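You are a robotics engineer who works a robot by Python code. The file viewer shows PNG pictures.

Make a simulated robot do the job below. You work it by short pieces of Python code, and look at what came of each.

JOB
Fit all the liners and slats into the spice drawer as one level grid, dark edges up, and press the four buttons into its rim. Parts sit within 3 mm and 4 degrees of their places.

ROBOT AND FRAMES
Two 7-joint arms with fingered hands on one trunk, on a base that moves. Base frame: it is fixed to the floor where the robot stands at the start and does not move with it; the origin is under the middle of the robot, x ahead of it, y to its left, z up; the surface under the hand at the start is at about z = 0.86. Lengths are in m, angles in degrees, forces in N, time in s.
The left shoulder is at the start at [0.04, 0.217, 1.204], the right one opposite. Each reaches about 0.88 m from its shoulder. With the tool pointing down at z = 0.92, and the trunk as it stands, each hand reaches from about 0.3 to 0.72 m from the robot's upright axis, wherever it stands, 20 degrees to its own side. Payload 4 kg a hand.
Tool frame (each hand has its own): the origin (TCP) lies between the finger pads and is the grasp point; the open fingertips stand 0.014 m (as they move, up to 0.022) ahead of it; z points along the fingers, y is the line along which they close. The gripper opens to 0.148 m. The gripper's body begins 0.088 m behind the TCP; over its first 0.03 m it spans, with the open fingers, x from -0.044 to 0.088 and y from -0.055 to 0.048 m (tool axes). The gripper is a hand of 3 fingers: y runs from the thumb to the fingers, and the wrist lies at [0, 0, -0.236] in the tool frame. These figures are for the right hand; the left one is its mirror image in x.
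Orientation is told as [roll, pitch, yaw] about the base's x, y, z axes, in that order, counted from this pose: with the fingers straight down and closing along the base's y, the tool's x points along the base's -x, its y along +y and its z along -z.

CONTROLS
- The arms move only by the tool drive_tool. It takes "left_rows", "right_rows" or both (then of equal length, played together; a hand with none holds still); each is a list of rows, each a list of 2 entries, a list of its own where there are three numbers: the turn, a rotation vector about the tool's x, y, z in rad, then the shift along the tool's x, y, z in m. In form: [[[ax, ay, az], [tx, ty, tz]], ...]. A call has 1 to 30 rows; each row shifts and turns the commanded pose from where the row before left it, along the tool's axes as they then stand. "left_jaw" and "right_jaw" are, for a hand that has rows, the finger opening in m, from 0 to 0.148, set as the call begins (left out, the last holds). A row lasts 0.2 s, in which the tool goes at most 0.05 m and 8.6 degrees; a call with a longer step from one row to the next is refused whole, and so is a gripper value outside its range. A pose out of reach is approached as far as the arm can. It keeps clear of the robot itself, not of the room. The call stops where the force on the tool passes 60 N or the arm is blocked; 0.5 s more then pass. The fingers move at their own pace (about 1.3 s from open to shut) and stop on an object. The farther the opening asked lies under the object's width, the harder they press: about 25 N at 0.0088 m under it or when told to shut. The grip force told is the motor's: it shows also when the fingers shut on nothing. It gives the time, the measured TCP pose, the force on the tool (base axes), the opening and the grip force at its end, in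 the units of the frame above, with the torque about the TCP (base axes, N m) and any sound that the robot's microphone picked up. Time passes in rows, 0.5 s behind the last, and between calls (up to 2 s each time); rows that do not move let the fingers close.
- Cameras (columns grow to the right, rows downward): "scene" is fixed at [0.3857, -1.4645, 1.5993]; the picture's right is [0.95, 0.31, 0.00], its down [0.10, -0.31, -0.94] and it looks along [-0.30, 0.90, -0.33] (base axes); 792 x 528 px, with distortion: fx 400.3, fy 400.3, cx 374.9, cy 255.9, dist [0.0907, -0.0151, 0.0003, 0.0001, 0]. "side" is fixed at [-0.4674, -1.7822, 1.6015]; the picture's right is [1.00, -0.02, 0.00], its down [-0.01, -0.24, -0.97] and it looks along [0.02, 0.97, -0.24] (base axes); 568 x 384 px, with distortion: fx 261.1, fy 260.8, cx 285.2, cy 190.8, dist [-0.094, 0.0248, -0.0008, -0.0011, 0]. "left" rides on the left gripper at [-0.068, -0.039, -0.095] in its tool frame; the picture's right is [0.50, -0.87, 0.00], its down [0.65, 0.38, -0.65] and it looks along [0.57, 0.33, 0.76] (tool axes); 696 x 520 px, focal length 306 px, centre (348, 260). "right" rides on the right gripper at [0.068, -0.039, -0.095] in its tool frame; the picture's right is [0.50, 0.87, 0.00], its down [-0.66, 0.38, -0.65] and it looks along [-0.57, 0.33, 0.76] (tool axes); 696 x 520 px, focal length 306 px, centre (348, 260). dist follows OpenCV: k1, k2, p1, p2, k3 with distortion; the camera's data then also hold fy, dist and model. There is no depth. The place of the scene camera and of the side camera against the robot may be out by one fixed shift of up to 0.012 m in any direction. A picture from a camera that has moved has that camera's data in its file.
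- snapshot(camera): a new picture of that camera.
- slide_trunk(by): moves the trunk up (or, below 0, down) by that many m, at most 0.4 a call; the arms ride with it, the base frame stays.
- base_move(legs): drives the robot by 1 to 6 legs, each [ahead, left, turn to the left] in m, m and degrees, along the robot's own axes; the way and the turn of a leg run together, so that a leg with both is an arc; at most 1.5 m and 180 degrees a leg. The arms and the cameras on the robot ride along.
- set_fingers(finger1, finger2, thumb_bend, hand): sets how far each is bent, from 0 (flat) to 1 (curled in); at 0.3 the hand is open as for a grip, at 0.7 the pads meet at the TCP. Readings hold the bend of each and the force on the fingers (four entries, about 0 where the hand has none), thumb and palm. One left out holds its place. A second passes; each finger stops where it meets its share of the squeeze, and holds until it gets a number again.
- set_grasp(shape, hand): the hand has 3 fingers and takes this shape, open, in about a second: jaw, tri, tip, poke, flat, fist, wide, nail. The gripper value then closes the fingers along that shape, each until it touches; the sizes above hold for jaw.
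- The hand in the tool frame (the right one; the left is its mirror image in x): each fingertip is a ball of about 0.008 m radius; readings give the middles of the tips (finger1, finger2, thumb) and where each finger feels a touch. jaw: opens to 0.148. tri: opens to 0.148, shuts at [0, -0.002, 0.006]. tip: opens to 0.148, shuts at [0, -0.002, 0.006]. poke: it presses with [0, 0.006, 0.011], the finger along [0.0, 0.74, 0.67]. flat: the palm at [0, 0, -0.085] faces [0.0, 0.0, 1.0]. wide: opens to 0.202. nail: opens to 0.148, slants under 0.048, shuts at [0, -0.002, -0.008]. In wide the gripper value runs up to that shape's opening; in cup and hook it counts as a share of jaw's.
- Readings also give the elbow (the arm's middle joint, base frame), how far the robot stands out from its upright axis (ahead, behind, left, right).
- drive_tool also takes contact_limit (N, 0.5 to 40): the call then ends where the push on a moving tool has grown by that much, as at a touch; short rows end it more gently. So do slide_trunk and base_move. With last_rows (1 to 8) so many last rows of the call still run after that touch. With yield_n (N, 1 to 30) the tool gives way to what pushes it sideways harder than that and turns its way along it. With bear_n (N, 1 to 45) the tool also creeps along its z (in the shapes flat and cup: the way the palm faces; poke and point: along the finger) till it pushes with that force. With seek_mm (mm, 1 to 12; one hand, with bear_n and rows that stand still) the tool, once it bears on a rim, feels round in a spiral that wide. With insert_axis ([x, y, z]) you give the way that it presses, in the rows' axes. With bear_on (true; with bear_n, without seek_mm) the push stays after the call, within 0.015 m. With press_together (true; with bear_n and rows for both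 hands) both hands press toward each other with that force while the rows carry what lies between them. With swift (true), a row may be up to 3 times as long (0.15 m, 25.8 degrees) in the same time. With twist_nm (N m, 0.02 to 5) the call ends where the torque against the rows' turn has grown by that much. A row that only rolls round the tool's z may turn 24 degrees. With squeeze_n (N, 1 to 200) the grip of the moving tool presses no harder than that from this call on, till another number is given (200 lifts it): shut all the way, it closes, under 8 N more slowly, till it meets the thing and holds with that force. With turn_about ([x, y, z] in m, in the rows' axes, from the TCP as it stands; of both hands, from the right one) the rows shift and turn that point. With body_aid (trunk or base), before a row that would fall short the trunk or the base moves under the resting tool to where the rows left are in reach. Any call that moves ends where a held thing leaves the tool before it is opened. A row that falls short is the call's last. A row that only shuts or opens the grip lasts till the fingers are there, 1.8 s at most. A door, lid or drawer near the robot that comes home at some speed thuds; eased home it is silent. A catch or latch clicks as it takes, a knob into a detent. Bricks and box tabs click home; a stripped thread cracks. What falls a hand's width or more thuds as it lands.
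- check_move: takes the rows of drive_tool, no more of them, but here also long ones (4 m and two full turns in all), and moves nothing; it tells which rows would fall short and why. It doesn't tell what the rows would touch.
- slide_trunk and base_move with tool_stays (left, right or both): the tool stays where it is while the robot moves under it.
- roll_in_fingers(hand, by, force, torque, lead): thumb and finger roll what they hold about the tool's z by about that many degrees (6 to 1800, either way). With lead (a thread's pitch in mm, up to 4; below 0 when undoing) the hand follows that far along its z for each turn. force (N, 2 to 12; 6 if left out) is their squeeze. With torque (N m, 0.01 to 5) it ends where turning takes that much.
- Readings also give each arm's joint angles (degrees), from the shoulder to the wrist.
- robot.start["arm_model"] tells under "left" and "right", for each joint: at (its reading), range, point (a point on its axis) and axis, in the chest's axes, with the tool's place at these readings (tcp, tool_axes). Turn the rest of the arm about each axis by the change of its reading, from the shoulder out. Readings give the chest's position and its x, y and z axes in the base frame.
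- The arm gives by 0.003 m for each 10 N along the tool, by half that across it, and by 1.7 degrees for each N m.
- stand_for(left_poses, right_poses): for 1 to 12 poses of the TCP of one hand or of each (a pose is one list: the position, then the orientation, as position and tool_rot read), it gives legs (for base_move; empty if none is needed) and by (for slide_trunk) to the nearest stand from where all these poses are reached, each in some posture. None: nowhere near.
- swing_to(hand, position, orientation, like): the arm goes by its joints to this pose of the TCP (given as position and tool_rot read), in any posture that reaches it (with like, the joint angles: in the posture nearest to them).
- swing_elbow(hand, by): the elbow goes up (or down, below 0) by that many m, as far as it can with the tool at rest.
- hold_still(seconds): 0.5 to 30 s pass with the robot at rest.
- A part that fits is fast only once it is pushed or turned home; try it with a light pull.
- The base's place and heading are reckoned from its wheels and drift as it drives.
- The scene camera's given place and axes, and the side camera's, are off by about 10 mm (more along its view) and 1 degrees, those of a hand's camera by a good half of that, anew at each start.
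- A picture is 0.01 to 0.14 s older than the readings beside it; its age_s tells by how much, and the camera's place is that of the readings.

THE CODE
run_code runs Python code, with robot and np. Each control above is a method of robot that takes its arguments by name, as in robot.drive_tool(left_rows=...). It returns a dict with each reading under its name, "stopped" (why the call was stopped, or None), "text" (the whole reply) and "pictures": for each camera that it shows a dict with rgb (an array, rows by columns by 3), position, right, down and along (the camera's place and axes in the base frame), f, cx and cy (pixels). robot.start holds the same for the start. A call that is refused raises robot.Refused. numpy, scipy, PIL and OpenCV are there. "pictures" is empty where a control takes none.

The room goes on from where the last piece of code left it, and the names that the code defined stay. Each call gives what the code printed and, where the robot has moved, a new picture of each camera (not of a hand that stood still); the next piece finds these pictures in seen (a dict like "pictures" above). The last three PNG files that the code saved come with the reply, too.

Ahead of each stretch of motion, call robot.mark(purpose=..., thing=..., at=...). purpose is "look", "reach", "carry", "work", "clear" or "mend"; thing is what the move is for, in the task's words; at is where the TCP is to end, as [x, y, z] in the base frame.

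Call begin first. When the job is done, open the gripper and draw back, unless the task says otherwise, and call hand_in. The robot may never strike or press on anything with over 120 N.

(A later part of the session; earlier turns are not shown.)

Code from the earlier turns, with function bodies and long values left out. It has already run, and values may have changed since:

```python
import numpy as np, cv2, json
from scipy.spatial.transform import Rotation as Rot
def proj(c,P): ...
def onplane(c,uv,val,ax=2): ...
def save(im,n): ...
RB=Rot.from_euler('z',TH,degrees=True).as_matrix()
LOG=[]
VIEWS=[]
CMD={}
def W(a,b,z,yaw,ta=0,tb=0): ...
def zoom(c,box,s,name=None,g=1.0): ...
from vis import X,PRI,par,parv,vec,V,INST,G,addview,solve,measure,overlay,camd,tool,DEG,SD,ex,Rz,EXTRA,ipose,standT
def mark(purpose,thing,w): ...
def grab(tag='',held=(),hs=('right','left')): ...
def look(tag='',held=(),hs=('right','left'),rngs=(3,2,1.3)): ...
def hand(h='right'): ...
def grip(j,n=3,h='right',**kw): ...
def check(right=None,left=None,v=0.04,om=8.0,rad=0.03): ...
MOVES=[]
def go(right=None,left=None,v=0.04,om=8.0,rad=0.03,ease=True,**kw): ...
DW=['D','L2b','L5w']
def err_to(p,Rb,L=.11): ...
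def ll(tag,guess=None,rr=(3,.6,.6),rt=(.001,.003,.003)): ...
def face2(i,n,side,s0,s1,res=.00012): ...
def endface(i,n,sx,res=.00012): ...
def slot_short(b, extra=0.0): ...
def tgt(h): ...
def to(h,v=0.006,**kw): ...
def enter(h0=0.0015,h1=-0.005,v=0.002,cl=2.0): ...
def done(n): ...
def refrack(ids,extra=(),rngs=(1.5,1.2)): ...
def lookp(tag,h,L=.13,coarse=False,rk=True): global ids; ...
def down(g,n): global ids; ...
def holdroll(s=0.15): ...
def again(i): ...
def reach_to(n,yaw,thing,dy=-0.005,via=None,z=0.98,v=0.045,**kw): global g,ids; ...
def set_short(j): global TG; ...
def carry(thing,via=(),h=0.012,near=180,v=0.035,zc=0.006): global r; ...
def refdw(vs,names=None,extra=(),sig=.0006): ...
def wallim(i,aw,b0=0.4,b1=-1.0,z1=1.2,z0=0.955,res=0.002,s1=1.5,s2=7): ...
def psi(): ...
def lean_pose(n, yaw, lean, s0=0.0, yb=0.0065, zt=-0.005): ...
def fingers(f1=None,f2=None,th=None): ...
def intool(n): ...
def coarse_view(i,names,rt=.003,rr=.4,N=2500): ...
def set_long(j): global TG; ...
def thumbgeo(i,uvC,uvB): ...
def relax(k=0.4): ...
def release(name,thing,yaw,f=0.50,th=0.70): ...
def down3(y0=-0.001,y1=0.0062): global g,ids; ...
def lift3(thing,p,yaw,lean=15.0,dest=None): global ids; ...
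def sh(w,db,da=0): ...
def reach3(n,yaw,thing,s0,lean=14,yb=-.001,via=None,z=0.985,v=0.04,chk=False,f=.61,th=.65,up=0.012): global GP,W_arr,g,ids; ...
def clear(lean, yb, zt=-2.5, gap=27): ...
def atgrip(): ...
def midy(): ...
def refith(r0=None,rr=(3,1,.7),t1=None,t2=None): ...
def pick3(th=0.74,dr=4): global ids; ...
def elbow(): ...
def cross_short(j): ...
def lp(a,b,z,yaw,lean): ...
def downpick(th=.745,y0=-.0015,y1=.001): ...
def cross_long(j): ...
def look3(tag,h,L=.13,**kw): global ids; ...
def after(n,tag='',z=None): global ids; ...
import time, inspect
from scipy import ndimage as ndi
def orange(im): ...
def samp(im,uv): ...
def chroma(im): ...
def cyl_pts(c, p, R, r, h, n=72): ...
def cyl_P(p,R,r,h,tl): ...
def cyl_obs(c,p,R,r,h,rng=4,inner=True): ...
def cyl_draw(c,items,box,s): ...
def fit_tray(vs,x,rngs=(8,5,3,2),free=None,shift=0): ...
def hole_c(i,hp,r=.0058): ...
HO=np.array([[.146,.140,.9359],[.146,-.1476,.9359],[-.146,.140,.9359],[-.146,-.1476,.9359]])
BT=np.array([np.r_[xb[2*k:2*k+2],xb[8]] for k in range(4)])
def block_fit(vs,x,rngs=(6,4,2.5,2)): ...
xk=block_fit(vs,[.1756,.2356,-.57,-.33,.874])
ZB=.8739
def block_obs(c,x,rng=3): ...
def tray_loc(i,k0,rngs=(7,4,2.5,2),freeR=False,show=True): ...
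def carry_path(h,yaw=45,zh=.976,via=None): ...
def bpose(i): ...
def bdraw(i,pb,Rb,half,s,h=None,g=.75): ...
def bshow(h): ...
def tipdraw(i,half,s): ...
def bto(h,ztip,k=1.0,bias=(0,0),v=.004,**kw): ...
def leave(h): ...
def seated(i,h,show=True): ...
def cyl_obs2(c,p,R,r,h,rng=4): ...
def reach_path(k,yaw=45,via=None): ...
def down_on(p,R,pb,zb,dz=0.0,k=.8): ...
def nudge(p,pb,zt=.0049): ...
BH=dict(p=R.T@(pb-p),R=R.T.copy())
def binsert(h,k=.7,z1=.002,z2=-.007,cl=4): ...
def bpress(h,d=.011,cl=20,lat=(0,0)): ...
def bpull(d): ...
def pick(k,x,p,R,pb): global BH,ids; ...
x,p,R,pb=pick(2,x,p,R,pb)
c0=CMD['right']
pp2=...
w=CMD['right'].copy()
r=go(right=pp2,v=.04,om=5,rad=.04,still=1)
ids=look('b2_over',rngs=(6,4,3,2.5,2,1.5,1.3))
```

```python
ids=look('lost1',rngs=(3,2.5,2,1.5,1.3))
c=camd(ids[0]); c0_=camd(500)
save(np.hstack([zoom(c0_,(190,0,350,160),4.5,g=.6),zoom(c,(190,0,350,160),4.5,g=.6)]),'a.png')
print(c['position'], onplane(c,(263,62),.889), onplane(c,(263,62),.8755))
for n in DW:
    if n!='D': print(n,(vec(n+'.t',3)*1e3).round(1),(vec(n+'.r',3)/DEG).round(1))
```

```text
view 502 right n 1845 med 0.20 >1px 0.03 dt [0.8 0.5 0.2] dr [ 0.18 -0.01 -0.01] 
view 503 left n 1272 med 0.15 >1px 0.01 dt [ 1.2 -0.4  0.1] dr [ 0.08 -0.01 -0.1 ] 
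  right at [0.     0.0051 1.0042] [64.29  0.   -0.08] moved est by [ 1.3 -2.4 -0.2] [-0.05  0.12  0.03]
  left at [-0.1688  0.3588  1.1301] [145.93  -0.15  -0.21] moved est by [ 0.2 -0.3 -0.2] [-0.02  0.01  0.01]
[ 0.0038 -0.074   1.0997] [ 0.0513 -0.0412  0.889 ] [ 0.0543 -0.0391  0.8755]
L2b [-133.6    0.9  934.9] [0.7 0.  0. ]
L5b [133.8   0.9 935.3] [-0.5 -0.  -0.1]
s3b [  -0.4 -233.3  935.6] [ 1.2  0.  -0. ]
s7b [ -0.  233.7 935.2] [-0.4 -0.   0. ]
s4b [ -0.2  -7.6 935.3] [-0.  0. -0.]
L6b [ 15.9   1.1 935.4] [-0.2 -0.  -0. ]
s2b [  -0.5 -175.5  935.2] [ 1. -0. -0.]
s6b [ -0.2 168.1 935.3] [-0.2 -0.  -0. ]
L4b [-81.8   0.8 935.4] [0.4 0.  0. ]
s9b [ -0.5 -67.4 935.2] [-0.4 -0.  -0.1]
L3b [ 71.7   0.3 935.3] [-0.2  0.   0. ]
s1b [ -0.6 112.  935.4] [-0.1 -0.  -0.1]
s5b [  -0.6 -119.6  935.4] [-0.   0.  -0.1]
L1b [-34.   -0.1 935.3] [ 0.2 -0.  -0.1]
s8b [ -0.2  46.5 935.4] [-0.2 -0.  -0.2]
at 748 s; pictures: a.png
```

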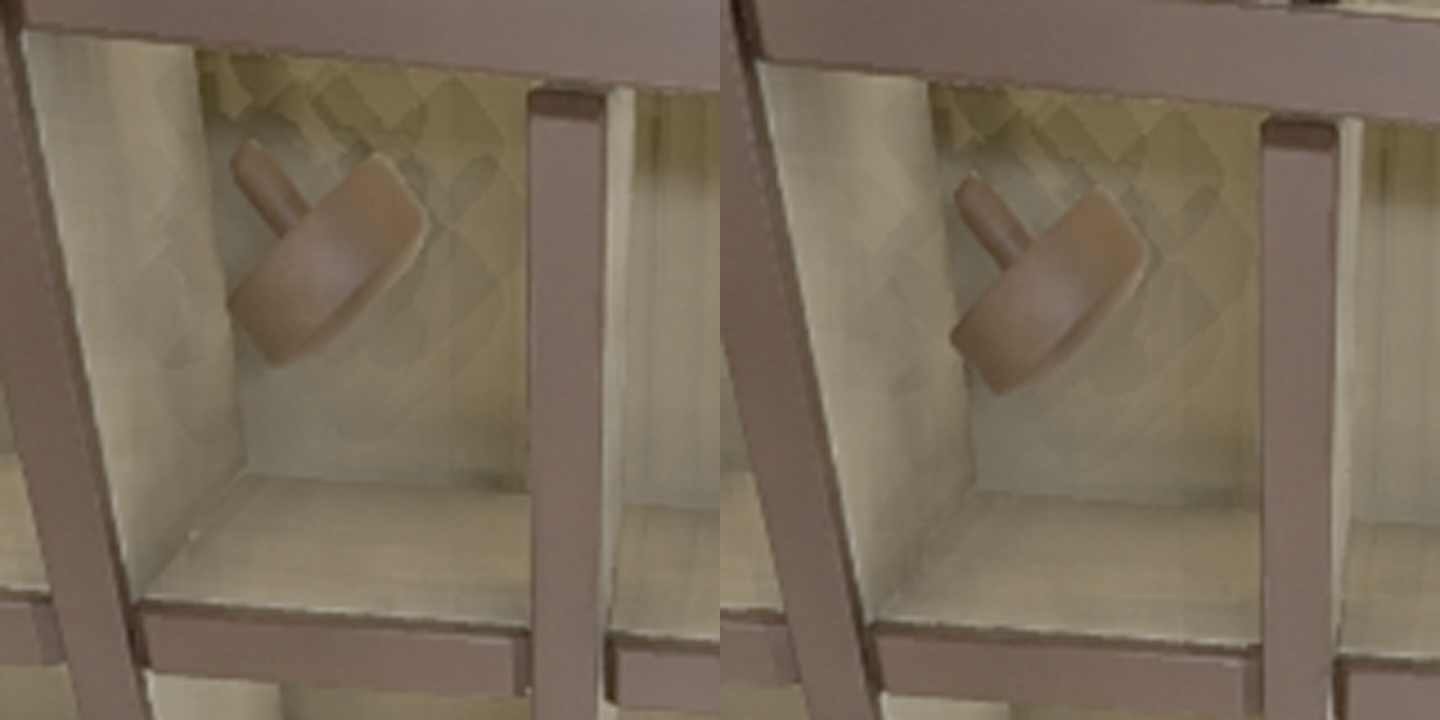

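```python
seenb={}
for r_ in LOG:
    for h in ('right','left'):
        if h+'_bend' in r_ and h+'_fingertips' in r_:
            for k in range(3):
                t=np.array(r_[h+'_fingertips'][k]); key=(r_[h+'_shape'],round(r_[h+'_bend'][k],2))
                seenb.setdefault(key,[]).append((np.hypot(t[0],t[1])*1e3,t[2]*1e3))
for key in sorted(seenb): 
    a=np.array(seenb[key]); print(key,len(a),a.mean(0).round(1))
print(robot.start.keys()); print(robot.start['arm_model']['right'].keys() if isinstance(robot.start['arm_model']['right'],dict) else robot.start['arm_model']['right'])
```

```text
('fingers', 0.48) 6 [48.7  5.4]
('fingers', 0.5) 4 [44.7  5.6]
('fingers', 0.54) 2 [35.9  9. ]
('fingers', 0.55) 12 [35.   6.5]
('fingers', 0.56) 12 [34.   5.9]
('fingers', 0.57) 15 [32.1  6.4]
('fingers', 0.58) 6 [30.2  5.4]
('fingers', 0.59) 35 [28.1  6.2]
('fingers', 0.6) 67 [26.4  6. ]
('fingers', 0.61) 81 [24.9  5.9]
('fingers', 0.62) 12 [23.6  5. ]
('fingers', 0.64) 5 [16.7  5.4]
('fingers', 0.65) 27 [17.1  6.1]
('fingers', 0.66) 5 [14.2  5.4]
('fingers', 0.68) 3 [14.6  7.2]
('fingers', 0.69) 15 [6.9 4.3]
('fingers', 0.7) 25 [6.  5.8]
('fingers', 0.71) 17 [4.1 4.6]
('fingers', 0.72) 3 [2.4 3.3]
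('fingers', 0.73) 8 [3.6 3.2]
('fingers', 0.75) 1 [ 0.9 -1.1]
('fingers', 0.76) 1 [0.2 0.4]
('fingers', 0.77) 4 [ 1.5 -1.3]
('fingers', 0.78) 3 [1.3 1.2]
('fingers', 0.79) 1 [1.1 0.6]
('fingers', 0.8) 2 [2.  0.6]
('fingers', 0.81) 3 [ 2.1 -0.3]
('fingers', 0.82) 1 [ 1.8 -0.4]
('fingers', 0.83) 2 [3.8 0.2]
('jaw', 0.3) 15 [81.8  5.7]
('jaw', 0.61) 6 [24.4  5.6]
('jaw', 0.62) 10 [22.4  5.7]
('jaw', 0.63) 1 [18.4  5.2]
('jaw', 0.64) 5 [16.   3.5]
('jaw', 0.67) 1 [14.9  3.5]
('jaw', 0.68) 1 [14.3  3.2]
('jaw', 0.7) 2 [12.8  1.8]
('jaw', 0.71) 2 [7.7 2.6]
('jaw', 0.72) 8 [7.5 1.8]
('wide', 0.0) 318 [109.2 -14.3]
('wide', 0.04) 3 [110.4 -11.7]
('wide', 0.05) 629 [110.2 -12.5]
('wide', 0.06) 6 [108.7 -11. ]
('wide', 0.29) 1 [106.6  -9.1]
('wide', 0.55) 1 [34.5  6.2]
('wide', 0.56) 1 [35.4  6.5]
('wide', 0.58) 9 [29.4  5.9]
('wide', 0.59) 22 [28.8  6. ]
('wide', 0.6) 3 [26.   5.6]
('wide', 0.61) 29 [24.3  6. ]
('wide', 0.62) 32 [23.1  6. ]
('wide', 0.63) 47 [20.3  5.8]
('wide', 0.64) 57 [18.4  5.6]
('wide', 0.65) 58 [17.1  5.2]
('wide', 0.66) 28 [13.4  4.5]
('wide', 0.67) 8 [12.   4.6]
('wide', 0.68) 7 [13.5  6.5]
('wide', 0.69) 5 [13.3  5.7]
('wide', 0.7) 34 [6.9 5.4]
('wide', 0.71) 134 [7.1 4. ]
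('wide', 0.72) 12 [6.7 3.7]
('wide', 0.73) 2 [ 6.6 -0.3]
('wide', 0.74) 3 [ 5.9 -0.2]
dict_keys(['stopped', 'text', 'time_s', 'left_position', 'left_tool_rot', 'left_force', 'left_torque', 'left_grip_width', 'left_gripper_force', 'left_shape', 'left_bend', 'left_finger forces', 'left_fingertips', 'left_joint angles', 'left_elbow', 'right_position', 'right_tool_rot', 'right_force', 'right_torque', 'right_grip_width', 'right_gripper_force', 'right_shape', 'right_bend', 'right_finger forces', 'right_fingertips', 'right_joint angles', 'right_elbow', 'trunk travel left (down, up)', 'robot x, y, heading', 'stands out', 'chest position', 'chest axes', 'pictures', 'arm_model'])
dict_keys(['at', 'range', 'point', 'axis', 'slides', 'tcp', 'tool_axes'])
at 748 s; pictures: none, as the robot has not moved
```

```python
def capc(i,guess,rad):
    g=V[i]['rgb'].astype(np.float32); u=np.array(guess,float)
    for it in range(3):
        yy,xx=np.mgrid[int(u[1]-rad):int(u[1]+rad)+1,int(u[0]-rad):int(u[0]+rad)+1]; q=g[yy,xx]
        m=(q[...,1]-q[...,0]<5)&(q.sum(-1)<.5*(np.percentile(q.sum(-1),90)+np.percentile(q.sum(-1),10)))
        lab,n=ndi.label(m); l=lab[int(rad),int(rad)]; m=ndi.binary_fill_holes(lab==l); u=np.array([xx[m].mean(),yy[m].mean()])
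    return u
def camtool(i):
    c=camd(i); p,R=tool(i); return dict(c,position=R.T@(c['position']-p),right=R.T@c['right'],down=R.T@c['down'],along=R.T@c['along'])
er=np.array([np.cos(30*DEG),np.sin(30*DEG),0]); en=np.array([np.sin(30*DEG),-np.cos(30*DEG),0])
def inplane(ct,uv,w):
    d=ct['right']*(uv[0]-ct['cx'])/ct['f']+ct['down']*(uv[1]-ct['cy'])/ct['f']+ct['along']; t=(w-ct['position']@en)/(d@en); P=ct['position']+t*d; return np.array([P@er,P[2]])*1e3
obs=[(456,(453,206),(540,259)),(460,(426,216),(507,264)),(502,(401,228),(476,272)),(454,(463,202),(553,258))]
for i,a_,b_ in obs:
    ua=capc(i,a_,14); ub=capc(i,b_,26); ct=camtool(i)
    for w in (.009,.011):
        A=inplane(ct,ua,w); B=inplane(ct,ub,w); print(i,w,ua.round(1),ub.round(1),'dip',A.round(1),'pip',B.round(1),'len %.1f'%np.linalg.norm(A-B),'ang %.1f'%np.degrees(np.arctan2(B[0]-A[0],A[1]-B[1])))
# early, fully open views
for i in range(0,60):
    if i in V and V[i]['hand']=='right': print(i,VIEWS[i].get('tag'),{k:VIEWS[i][k] for k in VIEWS[i] if k in('w','bend','shape')},end=' | ')
print(VIEWS[0].keys())
```

```text
456 0.009 [452.8 205.9] [539.4 259.2] dip [ 44.8 -13.7] pip [ 55.7 -45.2] len 33.3 ang 19.1
456 0.011 [452.8 205.9] [539.4 259.2] dip [ 44.7 -16.5] pip [ 55.2 -46.9] len 32.2 ang 19.1
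460 0.009 [424.5 216. ] [506.5 263.6] dip [ 35.8 -12.5] pip [ 49.6 -43.1] len 33.6 ang 24.1
460 0.011 [424.5 216. ] [506.5 263.6] dip [ 36.  -15.3] pip [ 49.3 -44.9] len 32.5 ang 24.1
502 0.009 [396.6 228.4] [469.9 273.2] dip [ 26.1 -12.4] pip [ 41.5 -42.1] len 33.4 ang 27.3
502 0.011 [396.6 228.4] [469.9 273.2] dip [ 26.7 -15.2] pip [ 41.5 -43.9] len 32.2 ang 27.3
454 0.009 [463.1 202. ] [551.5 258. ] dip [ 47.9 -14.1] pip [ 57.7 -46. ] len 33.4 ang 17.2
454 0.011 [463.1 202. ] [551.5 258. ] dip [ 47.7 -16.9] pip [ 57.2 -47.7] len 32.2 ang 17.2
0 start {} | 2 standA {} | 4 in1 {} | 6 in2 {} | 8 turned {} | 10 hover L2 {} | 12 down L2 {} | 14 grip L2 {} | 16 lift L2 {} | 18 hover near liner {} | 20 entering near liner {} | 22 near liner down {} | 24 before push near {} | 26 pushed near {} | 28 toward L5 {} | 30 turned 2 {} | 32 hover L5 {} | 34 down L5 {} | 36 grip L5 {} | 38 hover far liner {} | 40 square far liner {} | 42 enter far liner {} | 44 far liner down {} | 46 far liner levered {} | 48 over wedged end {} | 50 pressed {} | 52 over middle again {} | 54 wide grip {} | 56 regrip {} | 58 freeing {} | dict_keys(['position', 'right', 'down', 'along', 'f', 'cx', 'cy', 'age_s', 'rgb', 'hand', 'stand', 'tag', 'idx', 'odo', 'tcp', 'rot', 'tips', 'q', 'pts', 'Tc', 'Tr', 'T0', 'insts', 'link', 'obs', 'img'])
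at 748 s; pictures: none, as the robot has not moved
```

```python
def mesh_pts(L=.011,rs=.003):
    th=np.arange(48)*np.pi/24; ring=np.c_[np.cos(th),np.sin(th),0*th]
    disc=np.vstack([ring*.013,ring*.014+[0,0,-.001],ring*.014+[0,0,-.0075],ring*.0135+[0,0,-.008]])
    stem=np.vstack([ring*rs+[0,0,-.008],ring*rs+[0,0,-.008-L+.001],ring*(rs-.001)+[0,0,-.008-L]])
    return disc,stem
def axisR(az,el):
    n=np.array([np.cos(el)*np.cos(az),np.cos(el)*np.sin(az),np.sin(el)]); x=np.array([-np.sin(az),np.cos(az),0]); return np.c_[x,np.cross(n,x),n]
def sil(c,p,R,L,rs,box,s=6):
    m=np.zeros(((box[3]-box[1])*s,(box[2]-box[0])*s),np.uint8); H=[]
    for P in mesh_pts(L,rs):
        uv=(proj(c,p+P@R.T)-box[:2]+.5)*s-.5; h=cv2.convexHull(np.round(uv*16).astype(np.int32)); cv2.fillConvexPoly(m,h,255,cv2.LINE_AA,4); H.append(h)
    return m,H
def floor_pose(x,zf=None):
    a,b,az,el=x[:4]; R=axisR(az,el); P=np.vstack(mesh_pts(x[4],x[5]))@R.T
    return np.array([a,b,(X['zf'] if zf is None else zf)-P[:,2].min()]),R
def redmap(c,box,s):
    f=cv2.resize(c['rgb'][box[1]:box[3],box[0]:box[2]].astype(np.float32),None,fx=s,fy=s,interpolation=cv2.INTER_CUBIC)
    return (f[...,0]-f[...,1])/(f[...,1]+8)
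c=camd(502); box=np.array([232,28,296,96]); rm=redmap(c,box,6); print(np.percentile(rm,[10,30,50,70,80,90]))
tg_=np.clip((rm-.17)/.14,0,1)
from scipy.optimize import minimize
def cost(x):
    p,R=floor_pose(x); return ((sil(c,p,R,x[4],x[5],box)[0]/255.-tg_)**2).mean()
best=[]
for el in (0,20,45):
    x0=np.array([.049,-.039,135*DEG,el*DEG,.011,.003]); sc_=np.array([.002,.002,.1,.1,.001,.0003])
    s=minimize(lambda u:cost(x0+u*sc_),np.zeros(6),method='Nelder-Mead',options=dict(initial_simplex=np.vstack([np.zeros(6),np.eye(6)]),maxfev=900,xatol=.02,fatol=1e-6)); x=x0+s.x*sc_; best.append((s.fun,x))
    print(el,'cost %.4f'%s.fun,(x[:2]*1e3).round(1),(x[2:4]/DEG).round(1),(x[4:]*1e3).round(2))
xf=min(best,key=lambda q:q[0])[1]; p,R=floor_pose(xf); im=zoom(c,box,10,g=.6).copy()
for h in sil(c,p,R,xf[4],xf[5],box,10)[1]: cv2.polylines(im,[h],True,(255,0,0),1,cv2.LINE_AA,4)
save(np.hstack([im,cv2.resize((np.dstack([tg_]*3)*255).astype(np.uint8),im.shape[1::-1])]),'a.png')
save(np.hstack([V[0]['rgb'],V[2]['rgb']]),'b.png'); print(VIEWS[0]['tips'],VIEWS[2]['tips'])
```

```text
[0.1231 0.1442 0.1636 0.2046 0.2785 0.3232]
0 cost 0.0308 [ 48.6 -36.3] [131.7   5. ] [10.95  2.6 ]
20 cost 0.0309 [ 48.6 -36.3] [131.7   5.3] [11.02  2.55]
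45 cost 0.0307 [ 48.6 -36.3] [131.7   4.9] [10.96  2.61]
[[ 0.0705  0.0412  0.0062]
 [-0.071   0.0409  0.0057]
 [-0.0005 -0.0815  0.0053]] [[ 0.0705  0.0412  0.0062]
 [-0.071   0.0409  0.0057]
 [-0.0005 -0.0815  0.0053]]
at 748 s; pictures: a.png, b.png
```

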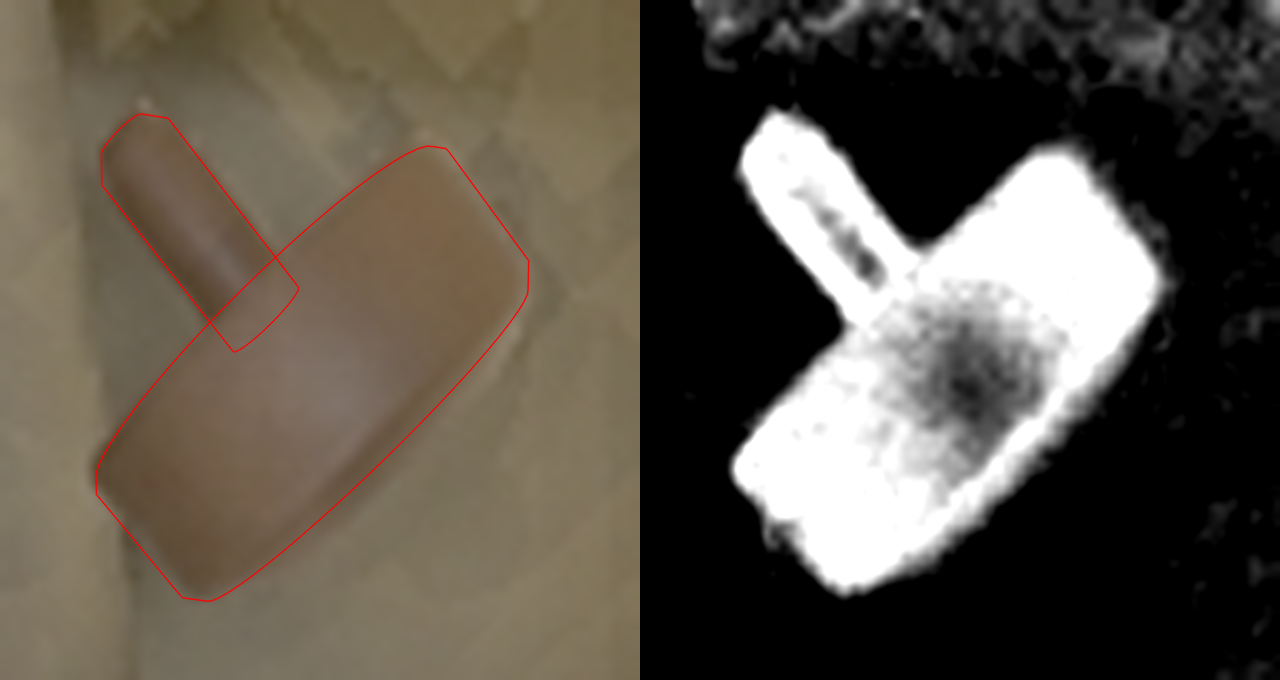

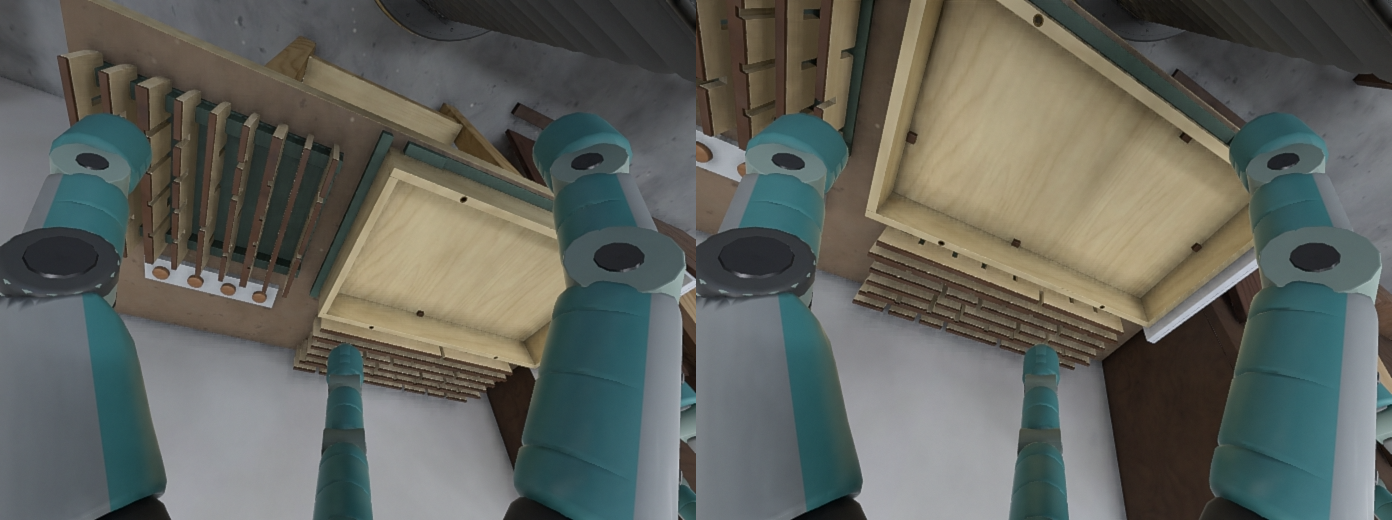

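```python
def links(i,a_,b_,w=.0095,ra=16,rb=28):
    ua=capc(i,a_,ra); ub=capc(i,b_,rb); ct=camtool(i); A=inplane(ct,ua,w); B=inplane(ct,ub,w); t=VIEWS[i]['tips'][0]; T=np.array([np.hypot(t[0],t[1]),t[2]])*1e3
    an=lambda P,Q: np.degrees(np.arctan2(P[0]-Q[0],Q[1]-P[1]))
    print(i,'tip',T.round(1),'dip',A.round(1),'pip',B.round(1),'distal %.1f/%.1f middle %.1f/%.1f'%(np.linalg.norm(A-T),an(A,T),np.linalg.norm(A-B),an(B,A)))
    return T,A,B
LK=[links(0,(588,161),(619,257),ra=20,rb=32)]+[links(*o) for o in obs]
rs_={}
for i in V:
    if V[i]['hand']=='right':
        t=VIEWS[i]['tips'][0]; rs_.setdefault(int(np.hypot(t[0],t[1])*1e3/8)*8,[]).append(i)
print({k:v[:6] for k,v in sorted(rs_.items())})
il=[i for i in V if V[i]['hand']=='left']; print([(i,VIEWS[i]['tips'][0].round(3).tolist()) for i in il[:3]+il[-1:]])
```

```text
0 tip [81.7  6.2] dip [ 77.9 -20.3] pip [ 66.9 -51.5] distal 26.8/-8.1 middle 33.0/-19.5
456 tip [29.1  5.7] dip [ 44.8 -14.4] pip [ 55.6 -45.6] distal 25.5/37.9 middle 33.0/19.1
460 tip [17.8  4.4] dip [ 35.9 -13.2] pip [ 49.5 -43.6] distal 25.3/45.9 middle 33.3/24.1
502 tip [10.8  6.4] dip [ 26.3 -13.1] pip [ 41.5 -42.5] distal 24.9/38.5 middle 33.1/27.3
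454 tip [32.5  6.8] dip [ 47.8 -14.8] pip [ 57.6 -46.4] distal 26.4/35.3 middle 33.1/17.2
{0: [14, 16, 18, 20, 22, 36], 8: [6, 50, 56, 62, 64, 66], 16: [8, 10, 12, 28, 30, 32], 24: [52, 60, 260, 262, 264, 266], 32: [54, 236, 238, 240, 242, 244], 40: [272], 48: [252, 254, 256], 80: [0, 2, 4], 104: [24, 26, 172, 174]}
[(1, [-0.071, 0.041, 0.005]), (3, [-0.071, 0.041, 0.005]), (5, [-0.095, 0.056, -0.011]), (503, [-0.095, 0.056, -0.013])]
at 748 s; pictures: none, as the robot has not moved
```

```python
def _slab(P):
    # P (...,3): exact distance and normal to two slats (x in 0..8, y in 0..8, top z=0) and the floor; last axis before normal = body
    d=[];n=[]
    for k in (0,1):
        q=np.abs(P[...,k]-4)-4; z=P[...,2]; qo=np.maximum(q,0); zo=np.maximum(z,0); o=np.hypot(qo,zo); ins=o<=0
        dd=np.where(ins,np.maximum(q,z),o); nx=np.where(ins,q>z,qo/(o+1e-12))*np.sign(P[...,k]-4); nz=np.where(ins,q<=z,zo/(o+1e-12))
        N=np.zeros(P.shape); N[...,k]=nx; N[...,2]=nz; d.append(dd); n.append(N)
    d.append(P[...,2]+60); N=np.zeros(P.shape); N[...,2]=1; n.append(N)
    return d,n
def _slabd(P,k):
    if k==2: return P[...,2]+60
    q=np.abs(P[...,k]-4)-4; z=P[...,2]; return np.hypot(np.maximum(q,0),np.maximum(z,0))+np.minimum(np.maximum(q,z),0)
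def _cylsdf(P,r,z0,z1,rr):
    rho=np.hypot(P[...,0],P[...,1])+1e-9; zc=(z0+z1)/2; q=rho-(r-rr); w=np.abs(P[...,2]-zc)-((z1-z0)/2-rr)
    qo=np.maximum(q,0); wo=np.maximum(w,0); o=np.hypot(qo,wo); ins=o<=0
    d=np.where(ins,np.maximum(q,w),o)-rr; nr=np.where(ins,q>w,qo/(o+1e-12)); nz=np.where(ins,q<=w,wo/(o+1e-12))*np.sign(P[...,2]-zc)
    return d,np.stack([nr*P[...,0]/rho,nr*P[...,1]/rho,nz],-1)
def crs(a,b): return np.stack([a[...,1]*b[...,2]-a[...,2]*b[...,1],a[...,2]*b[...,0]-a[...,0]*b[...,2],a[...,0]*b[...,1]-a[...,1]*b[...,0]],-1)
class Sim:
    # body frame: origin 3.3 mm inside the disc from its underside (centre of mass), +z out of the top face
    def __init__(s,mu,mp,L,p,R,f,rf=8.0,kf=(1.4,1.4,1.6)):
        s.B=len(mu); s.mu=np.array(mu,float); s.mp=np.array(mp,float); s.L=np.array(L,float); B=s.B; s.rf=rf; s.kf=np.array(kf)
        s.p=np.tile(p,(B,1)).astype(float); s.R=np.tile(R,(B,1,1)); s.v=np.zeros((B,3)); s.w=np.zeros((B,3)); s.f=np.tile(f,(B,1)).astype(float); s.fv=np.zeros((B,3))
        e=.5; rad=[13.5]*8+[2.5]*2+[0]; s.t0=np.array([k*np.pi/2 for k in range(4)]*2+[0,np.pi,0]); s.dt_=np.array([np.pi/2]*8+[np.pi]*2+[0]); s.rad=np.array(rad); s.rr=np.array([e]*10+[3.])
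        s.z0=np.array([[4.7-e]*4+[-3.3+e]*4+[-3.3-l+e]*2+[-3.3] for l in s.L]); s.dz=np.zeros((B,11)); s.dz[:,10]=-(s.L-3)
        s.br=np.zeros((B,3*11+4,3)); s.tw=np.zeros((B,4)); s.t=0; s.F=np.zeros((B,3))
    def pts(s,u):
        th=s.t0[:,None]+s.dt_[:,None]*u; Q=np.stack([s.rad[:,None]*np.cos(th),s.rad[:,None]*np.sin(th),s.z0[...,None]+s.dz[...,None]*u],-1)
        return s.p[:,None,None]+(Q.reshape(s.B,-1,3)@s.R.transpose(0,2,1)).reshape(Q.shape)
    def step(s,fc,fdir,wf=0,dt=4e-4,fon=1.0):
        B=s.B; u0=np.linspace(0,1,9); P0=s.pts(np.broadcast_to(u0,(B,11,9))); PP=[];NN=[];DD=[]
        for k in range(3):
            u=u0[_slabd(P0,k).argmin(-1)]
            for h in (1/24,1/144):
                U=np.clip(u[...,None]+h*np.arange(-3,4),0,1); P=s.pts(U); j=_slabd(P,k).argmin(-1)[...,None]; u=np.take_along_axis(U,j,-1)[...,0]
            P=np.take_along_axis(P,j[...,None],2)[:,:,0]; d,n=_slab(P); d=d[k]; n=n[k]
            PP.append(P-n*s.rr[:,None]); NN.append(n); DD.append(s.rr-d)
        # finger: capsule from ball s.f along fdir; contacts: ball-disc, ball-stem, shaft-disc, shaft-stem
        T=np.array([0,3,6,9,12,15,18,21,24.]); C=s.f[:,None]+T[:,None]*np.reshape(fdir,(-1,1,3)); Cb=(C-s.p[:,None])@s.R; fp=[];fn=[];fd=[]
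        for d,n in (_cylsdf(Cb,14,-3.3,4.7,.5),_cylsdf(Cb,3,-3.3-s.L[:,None],-3.3,.5)):
            n=n@s.R.transpose(0,2,1); j=2+d[:,2:].argmin(1); ar=np.arange(B)
            for jj in (0*j,j): fp.append(C[ar,jj]-n[ar,jj]*d[ar,jj,None]); fn.append(-n[ar,jj]); fd.append((s.rf-d[ar,jj])*fon)
        P=np.concatenate(PP+[np.stack(fp,1)],1); N=np.concatenate(NN+[np.stack(fn,1)],1); D=np.concatenate(DD+[np.stack(fd,1)],1)
        kk=np.r_[[15.]*33,[5.]*4]; mu=np.c_[np.tile(s.mu[:,None],(1,33)),np.tile(s.mp[:,None],(1,4))]
        r=P-s.p[:,None]; vr=s.v[:,None]+crs(s.w[:,None],r); vr[:,33:]-=s.fv[:,None]+crs(np.reshape(wf*np.ones(3),(-1,1,3)),P[:,33:]-s.f[:,None]); vn=(vr*N).sum(-1)
        Fn=np.clip(kk*D-kk*4e-4*vn,0,None)*(D>0); br=s.br-(vr-vn[...,None]*N)*dt*kk[:,None]; br-=(br*N).sum(-1,keepdims=True)*N
        m_=np.linalg.norm(br,axis=-1)+1e-12; br*=np.minimum(1,mu*Fn/m_)[...,None]; s.br=br; F=Fn[...,None]*N+br
        s.tw=np.clip(s.tw-(s.w[:,None]*N[:,33:]).sum(-1)*dt*100,-2*Fn[:,33:],2*Fn[:,33:])
        m=6e-5; s.v+=dt*((F.sum(1)+[0,0,-.04])/m-25*s.v); s.w+=dt*((crs(r,F).sum(1)+(s.tw[...,None]*N[:,33:]).sum(1))/(m*110)-25*s.w)
        s.p+=dt*s.v; s.R=Rot.from_rotvec(s.w*dt).as_matrix()@s.R; s.F=-F[:,33:].sum(1)
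        d,n=_slab(s.f); Fw=sum(np.clip(s.rf-d[k],0,None)[:,None]*5*n[k] for k in range(3))
        s.fv+=dt*((s.F+Fw+s.kf*(fc-s.f))/m-300*s.fv); s.f+=dt*s.fv; s.t+=dt
    def show(s):
        n=s.R[:,:,2]; c=s.p-3.3*n
        return ['c(%.0f,%.0f,%.1f) az%.0f el%.0f f(%.0f,%.0f,%.1f) F%.1f/%.1f'%(*c[k],np.degrees(np.arctan2(-n[k,1],-n[k,0])),np.degrees(np.arcsin(np.clip(n[k,2],-1,1))),*s.f[k],np.hypot(*s.F[k,:2]),s.F[k,2]) for k in range(s.B)]
U_=np.array([1,1,0])/np.sqrt(2)
def start_sim(mu,mp,L,rf=8.):
    R=axisR(225*DEG,0); return Sim(mu,mp,L,-U_*18.5+[0,0,-46.],R,-U_*(23.5+rf)+[0,0,-60+rf+.1],rf)
def drag(s,N=4.,slant=12,top=-20,vz=60.,bias=0):
    fd=-U_*np.sin(slant*DEG)+[0,0,np.cos(slant*DEG)]; fc=s.f.copy(); D=np.array([np.cos((45-bias)*DEG),np.sin((45-bias)*DEG),0]); t0=s.t
    while fc[0,2]<top:
        fc+=D*((N+s.F@D)*12*4e-4)[:,None]
        if s.t-t0>.35: fc[:,2]+=vz*4e-4
        s.step(fc,fd)
    return fc
par=[(mu,mp,L) for L in (10,12) for mp in (1.0,1.6) for mu in (.3,.45,.6,.8)]
t0=time.time(); s=start_sim(*zip(*par)); drag(s,top=-25); print(time.time()-t0)
for q,l in zip(par,s.show()): print(q,l)
```

```text
9.392007827758789
(0.3, 1.0, 10) c(-10,-10,-20.2) az45 el-7 f(-20,-20,-26.8) F4.0/-1.8
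(0.45, 1.0, 10) c(-10,-10,-21.6) az45 el-3 f(-20,-20,-27.3) F4.0/-2.7
(0.6, 1.0, 10) c(-13,-13,-42.1) az45 el60 f(-16,-16,-25.6) F0.0/-0.0
(0.8, 1.0, 10) c(-13,-13,-42.3) az45 el60 f(-16,-16,-25.6) F0.0/-0.0
(0.3, 1.6, 10) c(-10,-10,-20.2) az45 el-7 f(-20,-20,-26.8) F4.0/-1.8
(0.45, 1.6, 10) c(-10,-10,-21.6) az45 el-3 f(-20,-20,-27.3) F4.0/-2.7
(0.6, 1.6, 10) c(-13,-13,-40.8) az45 el66 f(-17,-17,-25.6) F0.0/-0.0
(0.8, 1.6, 10) c(-13,-13,-41.4) az45 el66 f(-17,-17,-25.6) F0.0/-0.0
(0.3, 1.0, 12) c(-10,-10,-24.4) az45 el18 f(-22,-22,-26.8) F4.0/-1.8
(0.45, 1.0, 12) c(-12,-12,-39.6) az45 el53 f(-18,-18,-25.6) F1.2/0.2
(0.6, 1.0, 12) c(-12,-12,-39.6) az45 el53 f(-18,-18,-25.6) F1.1/0.2
(0.8, 1.0, 12) c(-12,-12,-39.7) az45 el53 f(-18,-18,-25.6) F1.1/0.2
(0.3, 1.6, 12) c(-10,-10,-24.4) az45 el18 f(-22,-22,-26.8) F4.0/-1.8
(0.45, 1.6, 12) c(-10,-10,-25.3) az45 el19 f(-22,-22,-27.3) F4.0/-2.7
(0.6, 1.6, 12) c(-13,-13,-38.5) az45 el60 f(-19,-19,-25.7) F1.4/0.0
(0.8, 1.6, 12) c(-13,-13,-38.7) az45 el60 f(-19,-19,-25.6) F1.3/0.0
at 748 s; pictures: none, as the robot has not moved
```

```python
for k,m in enumerate(MOVES):
    r1=m['r1']; r0=m['r0']; F=np.array(r1['right_force'])@RB; F0=np.array(r0['right_force'])@RB
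    d=(np.array(r1['right_position'])-np.array(r0['right_position']))@RB*1e3
    if np.hypot(F[0],F[1])>1.8 and np.linalg.norm(d)>2:
        print(k,'t=%.0f'%r1['time_s'],'d',d.round(1),'F0',F0.round(1),'F',F.round(1),'g',r1['right_gripper_force'],'stop' if m['stopped'] else '',VIEWS[min(m['v0'],len(VIEWS)-1)]['tag'])
print(len(MOVES),len(LOG))
prev=None
for r1 in LOG:
    if 'right_force' not in r1: continue
    F=np.array(r1['right_force'])@RB
    if prev is not None and r1['time_s']<MOVES[0]['r1']['time_s']:
        d=(np.array(r1['right_position'])-np.array(prev['right_position']))@RB*1e3
        if np.hypot(F[0],F[1])>2.5 and 2<np.linalg.norm(d)<80: print('t=%.0f'%r1['time_s'],'d',d.round(1),'F',F.round(1),'g',r1['right_gripper_force'],'stop' if r1['stopped'] else '')
    prev=r1
```

```text
1 t=73 d [  1.    1.9 -28.9] F0 [-0.5 -0.  -1.9] F [-1.8  5.6 -8.3] g 25.3 stop far liner down
2 t=75 d [-1.9  0.1 -1.8] F0 [-1.8  5.6 -8.3] F [-4.5  2.7  0.9] g 24.8 stop far liner levered
5 t=87 d [ -0.9   3.  -25. ] F0 [ 1.5 -0.1  0.4] F [-2.3  0.6 24.2] g 25.0  pressed
9 t=99 d [ 2.9 -0.3 -2.7] F0 [-3.2  0.6 -0.2] F [-15.1   0.5   4.2] g 0.0  regrip
11 t=108 d [  -5.8 -196.2   38.3] F0 [-0.6  0.5  0. ] F [ 0.7  1.8 -0.2] g 0.0  over high end
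13 t=114 d [ 2.   1.6 14.8] F0 [ 1.3 -0.7 -0.3] F [ -3.4   3.9 -17. ] g 25.0  pull end
15 t=120 d [-11.4  -0.4   5.5] F0 [ 0.3  0.9 -8.8] F [ 15.5  -0.8 -11.3] g 24.7 stop swung
16 t=121 d [ 6.9  1.3 -1.3] F0 [ 15.5  -0.8 -11.3] F [-3.   0.1 -2.1] g 25.4  over low end
19 t=134 d [-1.8  0.1  2.4] F0 [ 2.2  1.1 -2.5] F [  1.7   3.2 -12. ] g 25.5  pull low end
20 t=137 d [ 1.6 -1.3  0.4] F0 [  1.7   3.2 -12. ] F [  3.2   4.5 -13.1] g 25.1  pull low end 2
21 t=140 d [-11.4   0.2   1.2] F0 [  3.2   4.5 -13.1] F [ 25.6   3.8 -11.2] g 24.8  side push low end
24 t=149 d [  1.6   0.7 -12.8] F0 [ 0.3 -0.5  0.1] F [ 0.3 -3.8 42.6] g 25.0  press 54 a
26 t=159 d [6.1 1.5 0.2] F0 [-1.1 -8.5 53.9] F [-15.4  -5.7  47.1] g 5.2  rock +a
27 t=160 d [-3.2  0.4 -0.4] F0 [-15.4  -5.7  47.1] F [ 3.4 -2.7 49. ] g 5.2  recentre
31 t=172 d [-0.6  1.8 -7.3] F0 [ 0.2 -0.2  0.7] F [19.3 -5.6  5.8] g 24.9  lever 1
33 t=176 d [-1.6  0.8 -1.6] F0 [40.  -8.7  7.9] F [ 44.4 -10.7  13.7] g 24.7  lever 3
34 t=198 d [ 1.6 -0.8  1. ] F0 [43.4 -9.8 13.9] F [ 1.6 -1.2 -0.5] g 25.1  lever off
47 t=234 d [-1.1  0.8 -3. ] F0 [ 0.  -0.5 -0.4] F [-2.3 -6.5 46.8] g 24.9  press handle 2
55 t=319 d [ 8.7 -0.7  1.8] F0 [ 1.5  0.2 -1.6] F [-3.4  0.8  0.6] g 24.9  upright again
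64 t=342 d [-18.    1.7 -20.3] F0 [-0.6 -1.6  0.2] F [-1.4 -2.4  0.1] g 24.8  swing 2
69 t=358 d [55.6 -0.1  0.7] F0 [0.  0.2 0.7] F [-3.7 -0.8 -0.1] g 0.2 stop pushed
96 t=432 d [ -1.7   2.  -53.8] F0 [ 0.2 -0.4  0. ] F [ 0.1 -2.1  0.2] g 25.0  s4 down
111 t=481 d [ -3.   -1.3 -32.6] F0 [-0.7 -0.4 -1.2] F [ 2.8  0.8 -0.7] g 26.5  s2 -35mm
130 t=534 d [ -0.1   0.9 -36.6] F0 [-0.3  0.2 -1.3] F [ 0.  -3.1  0.7] g 13.9  L4 low
140 t=562 d [ -1.2   2.1 -12.2] F0 [ 0.8 -0.5  0.1] F [ 2.7 -1.2  0.8] g 15.9  r9 low
166 t=638 d [ -2.5  -1.9 -21.9] F0 [0.4 0.6 0.1] F [ 2.5  0.4 -0.1] g 16.3  r5 before mesh
192 t=706 d [  0.1  -0.2 -12.5] F0 [0.5 0.4 0. ] F [-3.  -0.8  0.6] g 15.8  b0_in
202 t=731 d [ 0.9 -0.3 -4.2] F0 [ 1.   0.4 -0.5] F [ 0.  -2.  19.8] g 15.9  left_1
209 313
t=45 d [-31.1  -0.2  -1. ] F [ 4.8  0.4 -1.3] g 0.1 stop
at 748 s; pictures: none, as the robot has not moved
```

```python
def run_path(s,pts,speed=60.,slant=12,fon=1.0,settle=.08,off=0):
    fd=-U_*np.sin(slant*DEG)+[0,0,np.cos(slant*DEG)]
    for q in pts:
        q=np.array(q,float)+off; d=q-s.fc; n=max(1,int(np.linalg.norm(d,axis=-1).max()/speed/4e-4)); f0=s.fc.copy()
        for k in range(n): s.fc=f0+d*(k+1)/n; s.step(s.fc,fd,fon=fon)
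    for k in range(int(settle/4e-4)): s.step(s.fc,fd,fon=fon)
def rep(s,par,t=''):
    print('--',t)
    for q,l in zip(par,s.show()): print(q,l)
import copy
par=[(mu,1.3,L,ox,oy) for L in (10,12) for mu in (.3,.45) for ox,oy in ((0,0),(1.2,-1.2),(-1.2,1.2))]
mu,mp,L,ox,oy=map(np.array,zip(*par)); off=np.c_[ox,oy,0*ox]
s=Sim(mu,mp,L,np.array([-16,-23.6,-46.]),axisR(228.3*DEG,0),np.array([-25.6,-34.4,-51.9])); s.f+=off; s.fc=s.f.copy()
t0=time.time(); run_path(s,[(-25.6,-34.4,-52.3),(-22,-24,-52.3),(-18.8,-18.8,-52.3)],off=off,speed=50); rep(s,par,'in corner'); s1=copy.deepcopy(s)
run_path(s,[(-18.8,-18.8,-8)],off=off,speed=70); rep(s,par,'near top'); s2=copy.deepcopy(s); print(time.time()-t0)
```

```text
-- in corner
(0.3, 1.3, 10, 0, 0) c(-9,-10,-44.5) az41 el-12 f(-20,-20,-52.1) F2.5/-0.0
(0.3, 1.3, 10, 1.2, -1.2) c(-9,-10,-44.4) az41 el-12 f(-19,-21,-52.1) F2.6/-0.0
(0.3, 1.3, 10, -1.2, 1.2) c(-9,-10,-44.6) az41 el-12 f(-21,-19,-52.1) F2.3/-0.1
(0.45, 1.3, 10, 0, 0) c(-9,-10,-44.5) az41 el-12 f(-20,-20,-52.1) F2.5/0.0
(0.45, 1.3, 10, 1.2, -1.2) c(-9,-10,-44.4) az41 el-12 f(-19,-21,-52.1) F2.6/-0.1
(0.45, 1.3, 10, -1.2, 1.2) c(-10,-12,-44.6) az28 el-11 f(-23,-19,-52.0) F4.1/0.2
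(0.3, 1.3, 12, 0, 0) c(-10,-10,-44.5) az46 el-12 f(-20,-20,-52.1) F3.1/-0.1
(0.3, 1.3, 12, 1.2, -1.2) c(-10,-10,-44.5) az46 el-12 f(-19,-21,-52.1) F3.1/-0.1
(0.3, 1.3, 12, -1.2, 1.2) c(-10,-10,-44.5) az45 el-12 f(-22,-19,-52.1) F3.2/-0.1
(0.45, 1.3, 12, 0, 0) c(-10,-10,-44.5) az46 el-12 f(-20,-20,-52.1) F3.2/-0.1
(0.45, 1.3, 12, 1.2, -1.2) c(-10,-10,-44.5) az46 el-12 f(-19,-22,-52.1) F3.1/-0.1
(0.45, 1.3, 12, -1.2, 1.2) c(-10,-10,-44.5) az45 el-12 f(-22,-19,-52.1) F3.2/-0.1
-- near top
(0.3, 1.3, 10, 0, 0) c(-9,-10,-1.6) az42 el-9 f(-20,-20,-8.6) F2.5/-1.0
(0.3, 1.3, 10, 1.2, -1.2) c(-10,-10,-1.6) az45 el-9 f(-19,-21,-8.6) F2.6/-1.0
(0.3, 1.3, 10, -1.2, 1.2) c(-9,-10,-1.6) az42 el-9 f(-21,-19,-8.6) F2.4/-0.9
(0.45, 1.3, 10, 0, 0) c(-9,-10,-4.0) az43 el1 f(-21,-20,-9.3) F3.4/-2.2
(0.45, 1.3, 10, 1.2, -1.2) c(-10,-9,-2.4) az46 el-6 f(-19,-21,-9.0) F2.7/-1.6
(0.45, 1.3, 10, -1.2, 1.2) c(-12,-13,-34.6) az30 el52 f(-20,-18,-8.0) F0.0/-0.0
(0.3, 1.3, 12, 0, 0) c(-10,-10,-7.2) az45 el18 f(-22,-22,-9.5) F5.8/-2.4
(0.3, 1.3, 12, 1.2, -1.2) c(-10,-10,-7.3) az45 el18 f(-20,-23,-9.5) F5.7/-2.4
(0.3, 1.3, 12, -1.2, 1.2) c(-10,-10,-7.3) az45 el18 f(-23,-20,-9.5) F5.8/-2.4
(0.45, 1.3, 12, 0, 0) c(-13,-13,-40.7) az47 el56 f(-19,-19,-8.0) F0.0/-0.0
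(0.45, 1.3, 12, 1.2, -1.2) c(-13,-13,-40.9) az47 el56 f(-18,-20,-8.0) F0.0/-0.0
(0.45, 1.3, 12, -1.2, 1.2) c(-13,-13,-41.3) az43 el56 f(-20,-18,-8.0) F0.0/-0.0
11.955810785293579
at 748 s; pictures: none, as the robot has not moved
```

```python
AX=np.cross([0,0,1],-U_)
def run2(s,pts,speed=60.,om=70.,fon=1.0,settle=.08,off=0):
    for q in pts:
        al=q[3]; q=np.array(q[:3],float)+off; d=q-s.fc; n=max(1,int(max(np.linalg.norm(d,axis=-1).max()/speed,abs(al-s.al)/om)/4e-4)); f0=s.fc.copy(); a0=s.al; wf=AX*(al-a0)*DEG/(n*4e-4)
        for k in range(n):
            s.fc=f0+d*(k+1)/n; s.al=a0+(al-a0)*(k+1)/n; s.step(s.fc,-U_*np.sin(s.al*DEG)+[0,0,np.cos(s.al*DEG)],wf=wf,fon=fon)
    for k in range(int(settle/4e-4)): s.step(s.fc,-U_*np.sin(s.al*DEG)+[0,0,np.cos(s.al*DEG)],fon=fon)
par=[(mu,mp,L) for L in (10,12) for mp in (1.0,1.6) for mu in (.35,.45,.55,.65,.8)]
mu,mp,L=map(np.array,zip(*par))
s=Sim(mu,mp,L,np.array([-16,-23.6,-46.]),axisR(228.3*DEG,0),np.array([-25.6,-34.4,-51.9])); s.fc=s.f.copy(); s.al=12
run2(s,[(-25.6,-34.4,-52.3,12),(-21,-24,-52.3,14),(-18,-18,-52.3,16),(-15,-15,-52.3,28)],speed=50); rep(s,par,'in corner'); s1=copy.deepcopy(s)
run2(s,[(-15,-15,-10,28)],speed=70); rep(s,par,'near top'); s2=copy.deepcopy(s)
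```

```text
-- in corner
(0.35, 1.0, 10) c(-9,-10,-43.0) az40 el-17 f(-18,-19,-52.6) F7.0/-3.2
(0.45, 1.0, 10) c(-9,-10,-43.3) az40 el-16 f(-18,-19,-52.6) F7.1/-3.7
(0.55, 1.0, 10) c(-9,-10,-43.4) az40 el-15 f(-18,-19,-52.7) F7.2/-3.9
(0.65, 1.0, 10) c(-9,-11,-43.4) az40 el-16 f(-19,-19,-52.7) F7.3/-4.1
(0.8, 1.0, 10) c(-9,-11,-43.6) az35 el-15 f(-19,-19,-52.8) F8.0/-4.6
(0.35, 1.6, 10) c(-9,-10,-42.9) az40 el-17 f(-18,-19,-52.6) F7.0/-3.2
(0.45, 1.6, 10) c(-9,-10,-43.3) az40 el-16 f(-18,-19,-52.6) F7.1/-3.8
(0.55, 1.6, 10) c(-9,-10,-43.3) az40 el-15 f(-18,-19,-52.7) F7.2/-4.0
(0.65, 1.6, 10) c(-9,-11,-43.4) az40 el-16 f(-18,-19,-52.7) F7.2/-4.2
(0.8, 1.6, 10) c(-9,-11,-43.6) az35 el-15 f(-19,-19,-52.8) F8.0/-4.6
(0.35, 1.0, 12) c(-10,-10,-42.8) az45 el-18 f(-19,-19,-52.6) F7.2/-3.3
(0.45, 1.0, 12) c(-10,-10,-43.4) az45 el-16 f(-19,-19,-52.7) F7.6/-4.0
(0.55, 1.0, 12) c(-10,-10,-43.4) az45 el-15 f(-19,-19,-52.7) F7.6/-4.1
(0.65, 1.0, 12) c(-10,-10,-43.4) az45 el-15 f(-19,-19,-52.7) F7.6/-4.1
(0.8, 1.0, 12) c(-11,-12,-44.0) az33 el-13 f(-21,-19,-52.8) F10.2/-5.1
(0.35, 1.6, 12) c(-10,-10,-42.8) az45 el-18 f(-19,-19,-52.6) F7.2/-3.3
(0.45, 1.6, 12) c(-10,-10,-43.4) az45 el-15 f(-19,-19,-52.7) F7.6/-4.0
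(0.55, 1.6, 12) c(-10,-10,-43.4) az45 el-15 f(-19,-19,-52.7) F7.6/-4.1
(0.65, 1.6, 12) c(-10,-10,-43.4) az45 el-15 f(-19,-19,-52.7) F7.6/-4.1
(0.8, 1.6, 12) c(-11,-12,-43.9) az33 el-14 f(-21,-19,-52.8) F10.1/-5.1
-- near top
(0.35, 1.0, 10) c(-9,-10,-2.7) az41 el-16 f(-18,-19,-12.1) F7.0/-3.4
(0.45, 1.0, 10) c(-9,-10,-4.1) az42 el-13 f(-19,-19,-12.8) F7.3/-4.5
(0.55, 1.0, 10) c(-14,-14,-37.1) az35 el72 f(-15,-15,-10.0) F0.0/-0.0
(0.65, 1.0, 10) c(-14,-14,-38.2) az33 el72 f(-15,-15,-10.0) F0.0/-0.0
(0.8, 1.0, 10) c(-13,-15,-37.6) az14 el66 f(-15,-15,-10.0) F0.0/-0.0
(0.35, 1.6, 10) c(-9,-10,-2.6) az41 el-16 f(-18,-19,-12.1) F7.0/-3.4
(0.45, 1.6, 10) c(-9,-10,-4.2) az42 el-13 f(-19,-19,-12.8) F7.3/-4.5
(0.55, 1.6, 10) c(-14,-14,-30.0) az-24 el83 f(-15,-15,-10.0) F0.0/-0.0
(0.65, 1.6, 10) c(-14,-14,-34.1) az-21 el85 f(-15,-15,-10.0) F0.0/-0.0
(0.8, 1.6, 10) c(-14,-14,-34.7) az-6 el77 f(-15,-15,-10.0) F0.0/-0.0
(0.35, 1.0, 12) c(-10,-10,-2.0) az45 el-19 f(-19,-18,-11.8) F7.0/-3.0
(0.45, 1.0, 12) c(-14,-14,-34.4) az46 el73 f(-15,-15,-10.0) F0.0/-0.0
(0.55, 1.0, 12) c(-14,-14,-34.6) az45 el73 f(-15,-15,-10.0) F0.0/-0.0
(0.65, 1.0, 12) c(-14,-14,-34.8) az45 el73 f(-15,-15,-10.0) F0.0/-0.0
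(0.8, 1.0, 12) c(-14,-15,-34.9) az16 el67 f(-15,-15,-10.0) F0.0/-0.0
(0.35, 1.6, 12) c(-10,-10,-2.0) az45 el-19 f(-19,-18,-11.8) F7.0/-2.9
(0.45, 1.6, 12) c(-10,-10,-13.6) az45 el23 f(-21,-21,-14.9) F12.4/-7.8
(0.55, 1.6, 12) c(-14,-14,-30.3) az24 el89 f(-15,-15,-10.0) F0.0/-0.0
(0.65, 1.6, 12) c(-14,-15,-30.8) az18 el88 f(-15,-15,-10.0) F0.0/-0.0
(0.8, 1.6, 12) c(-14,-14,-31.9) az-9 el78 f(-15,-15,-10.0) F0.0/-0.0
at 748 s; pictures: none, as the robot has not moved
```

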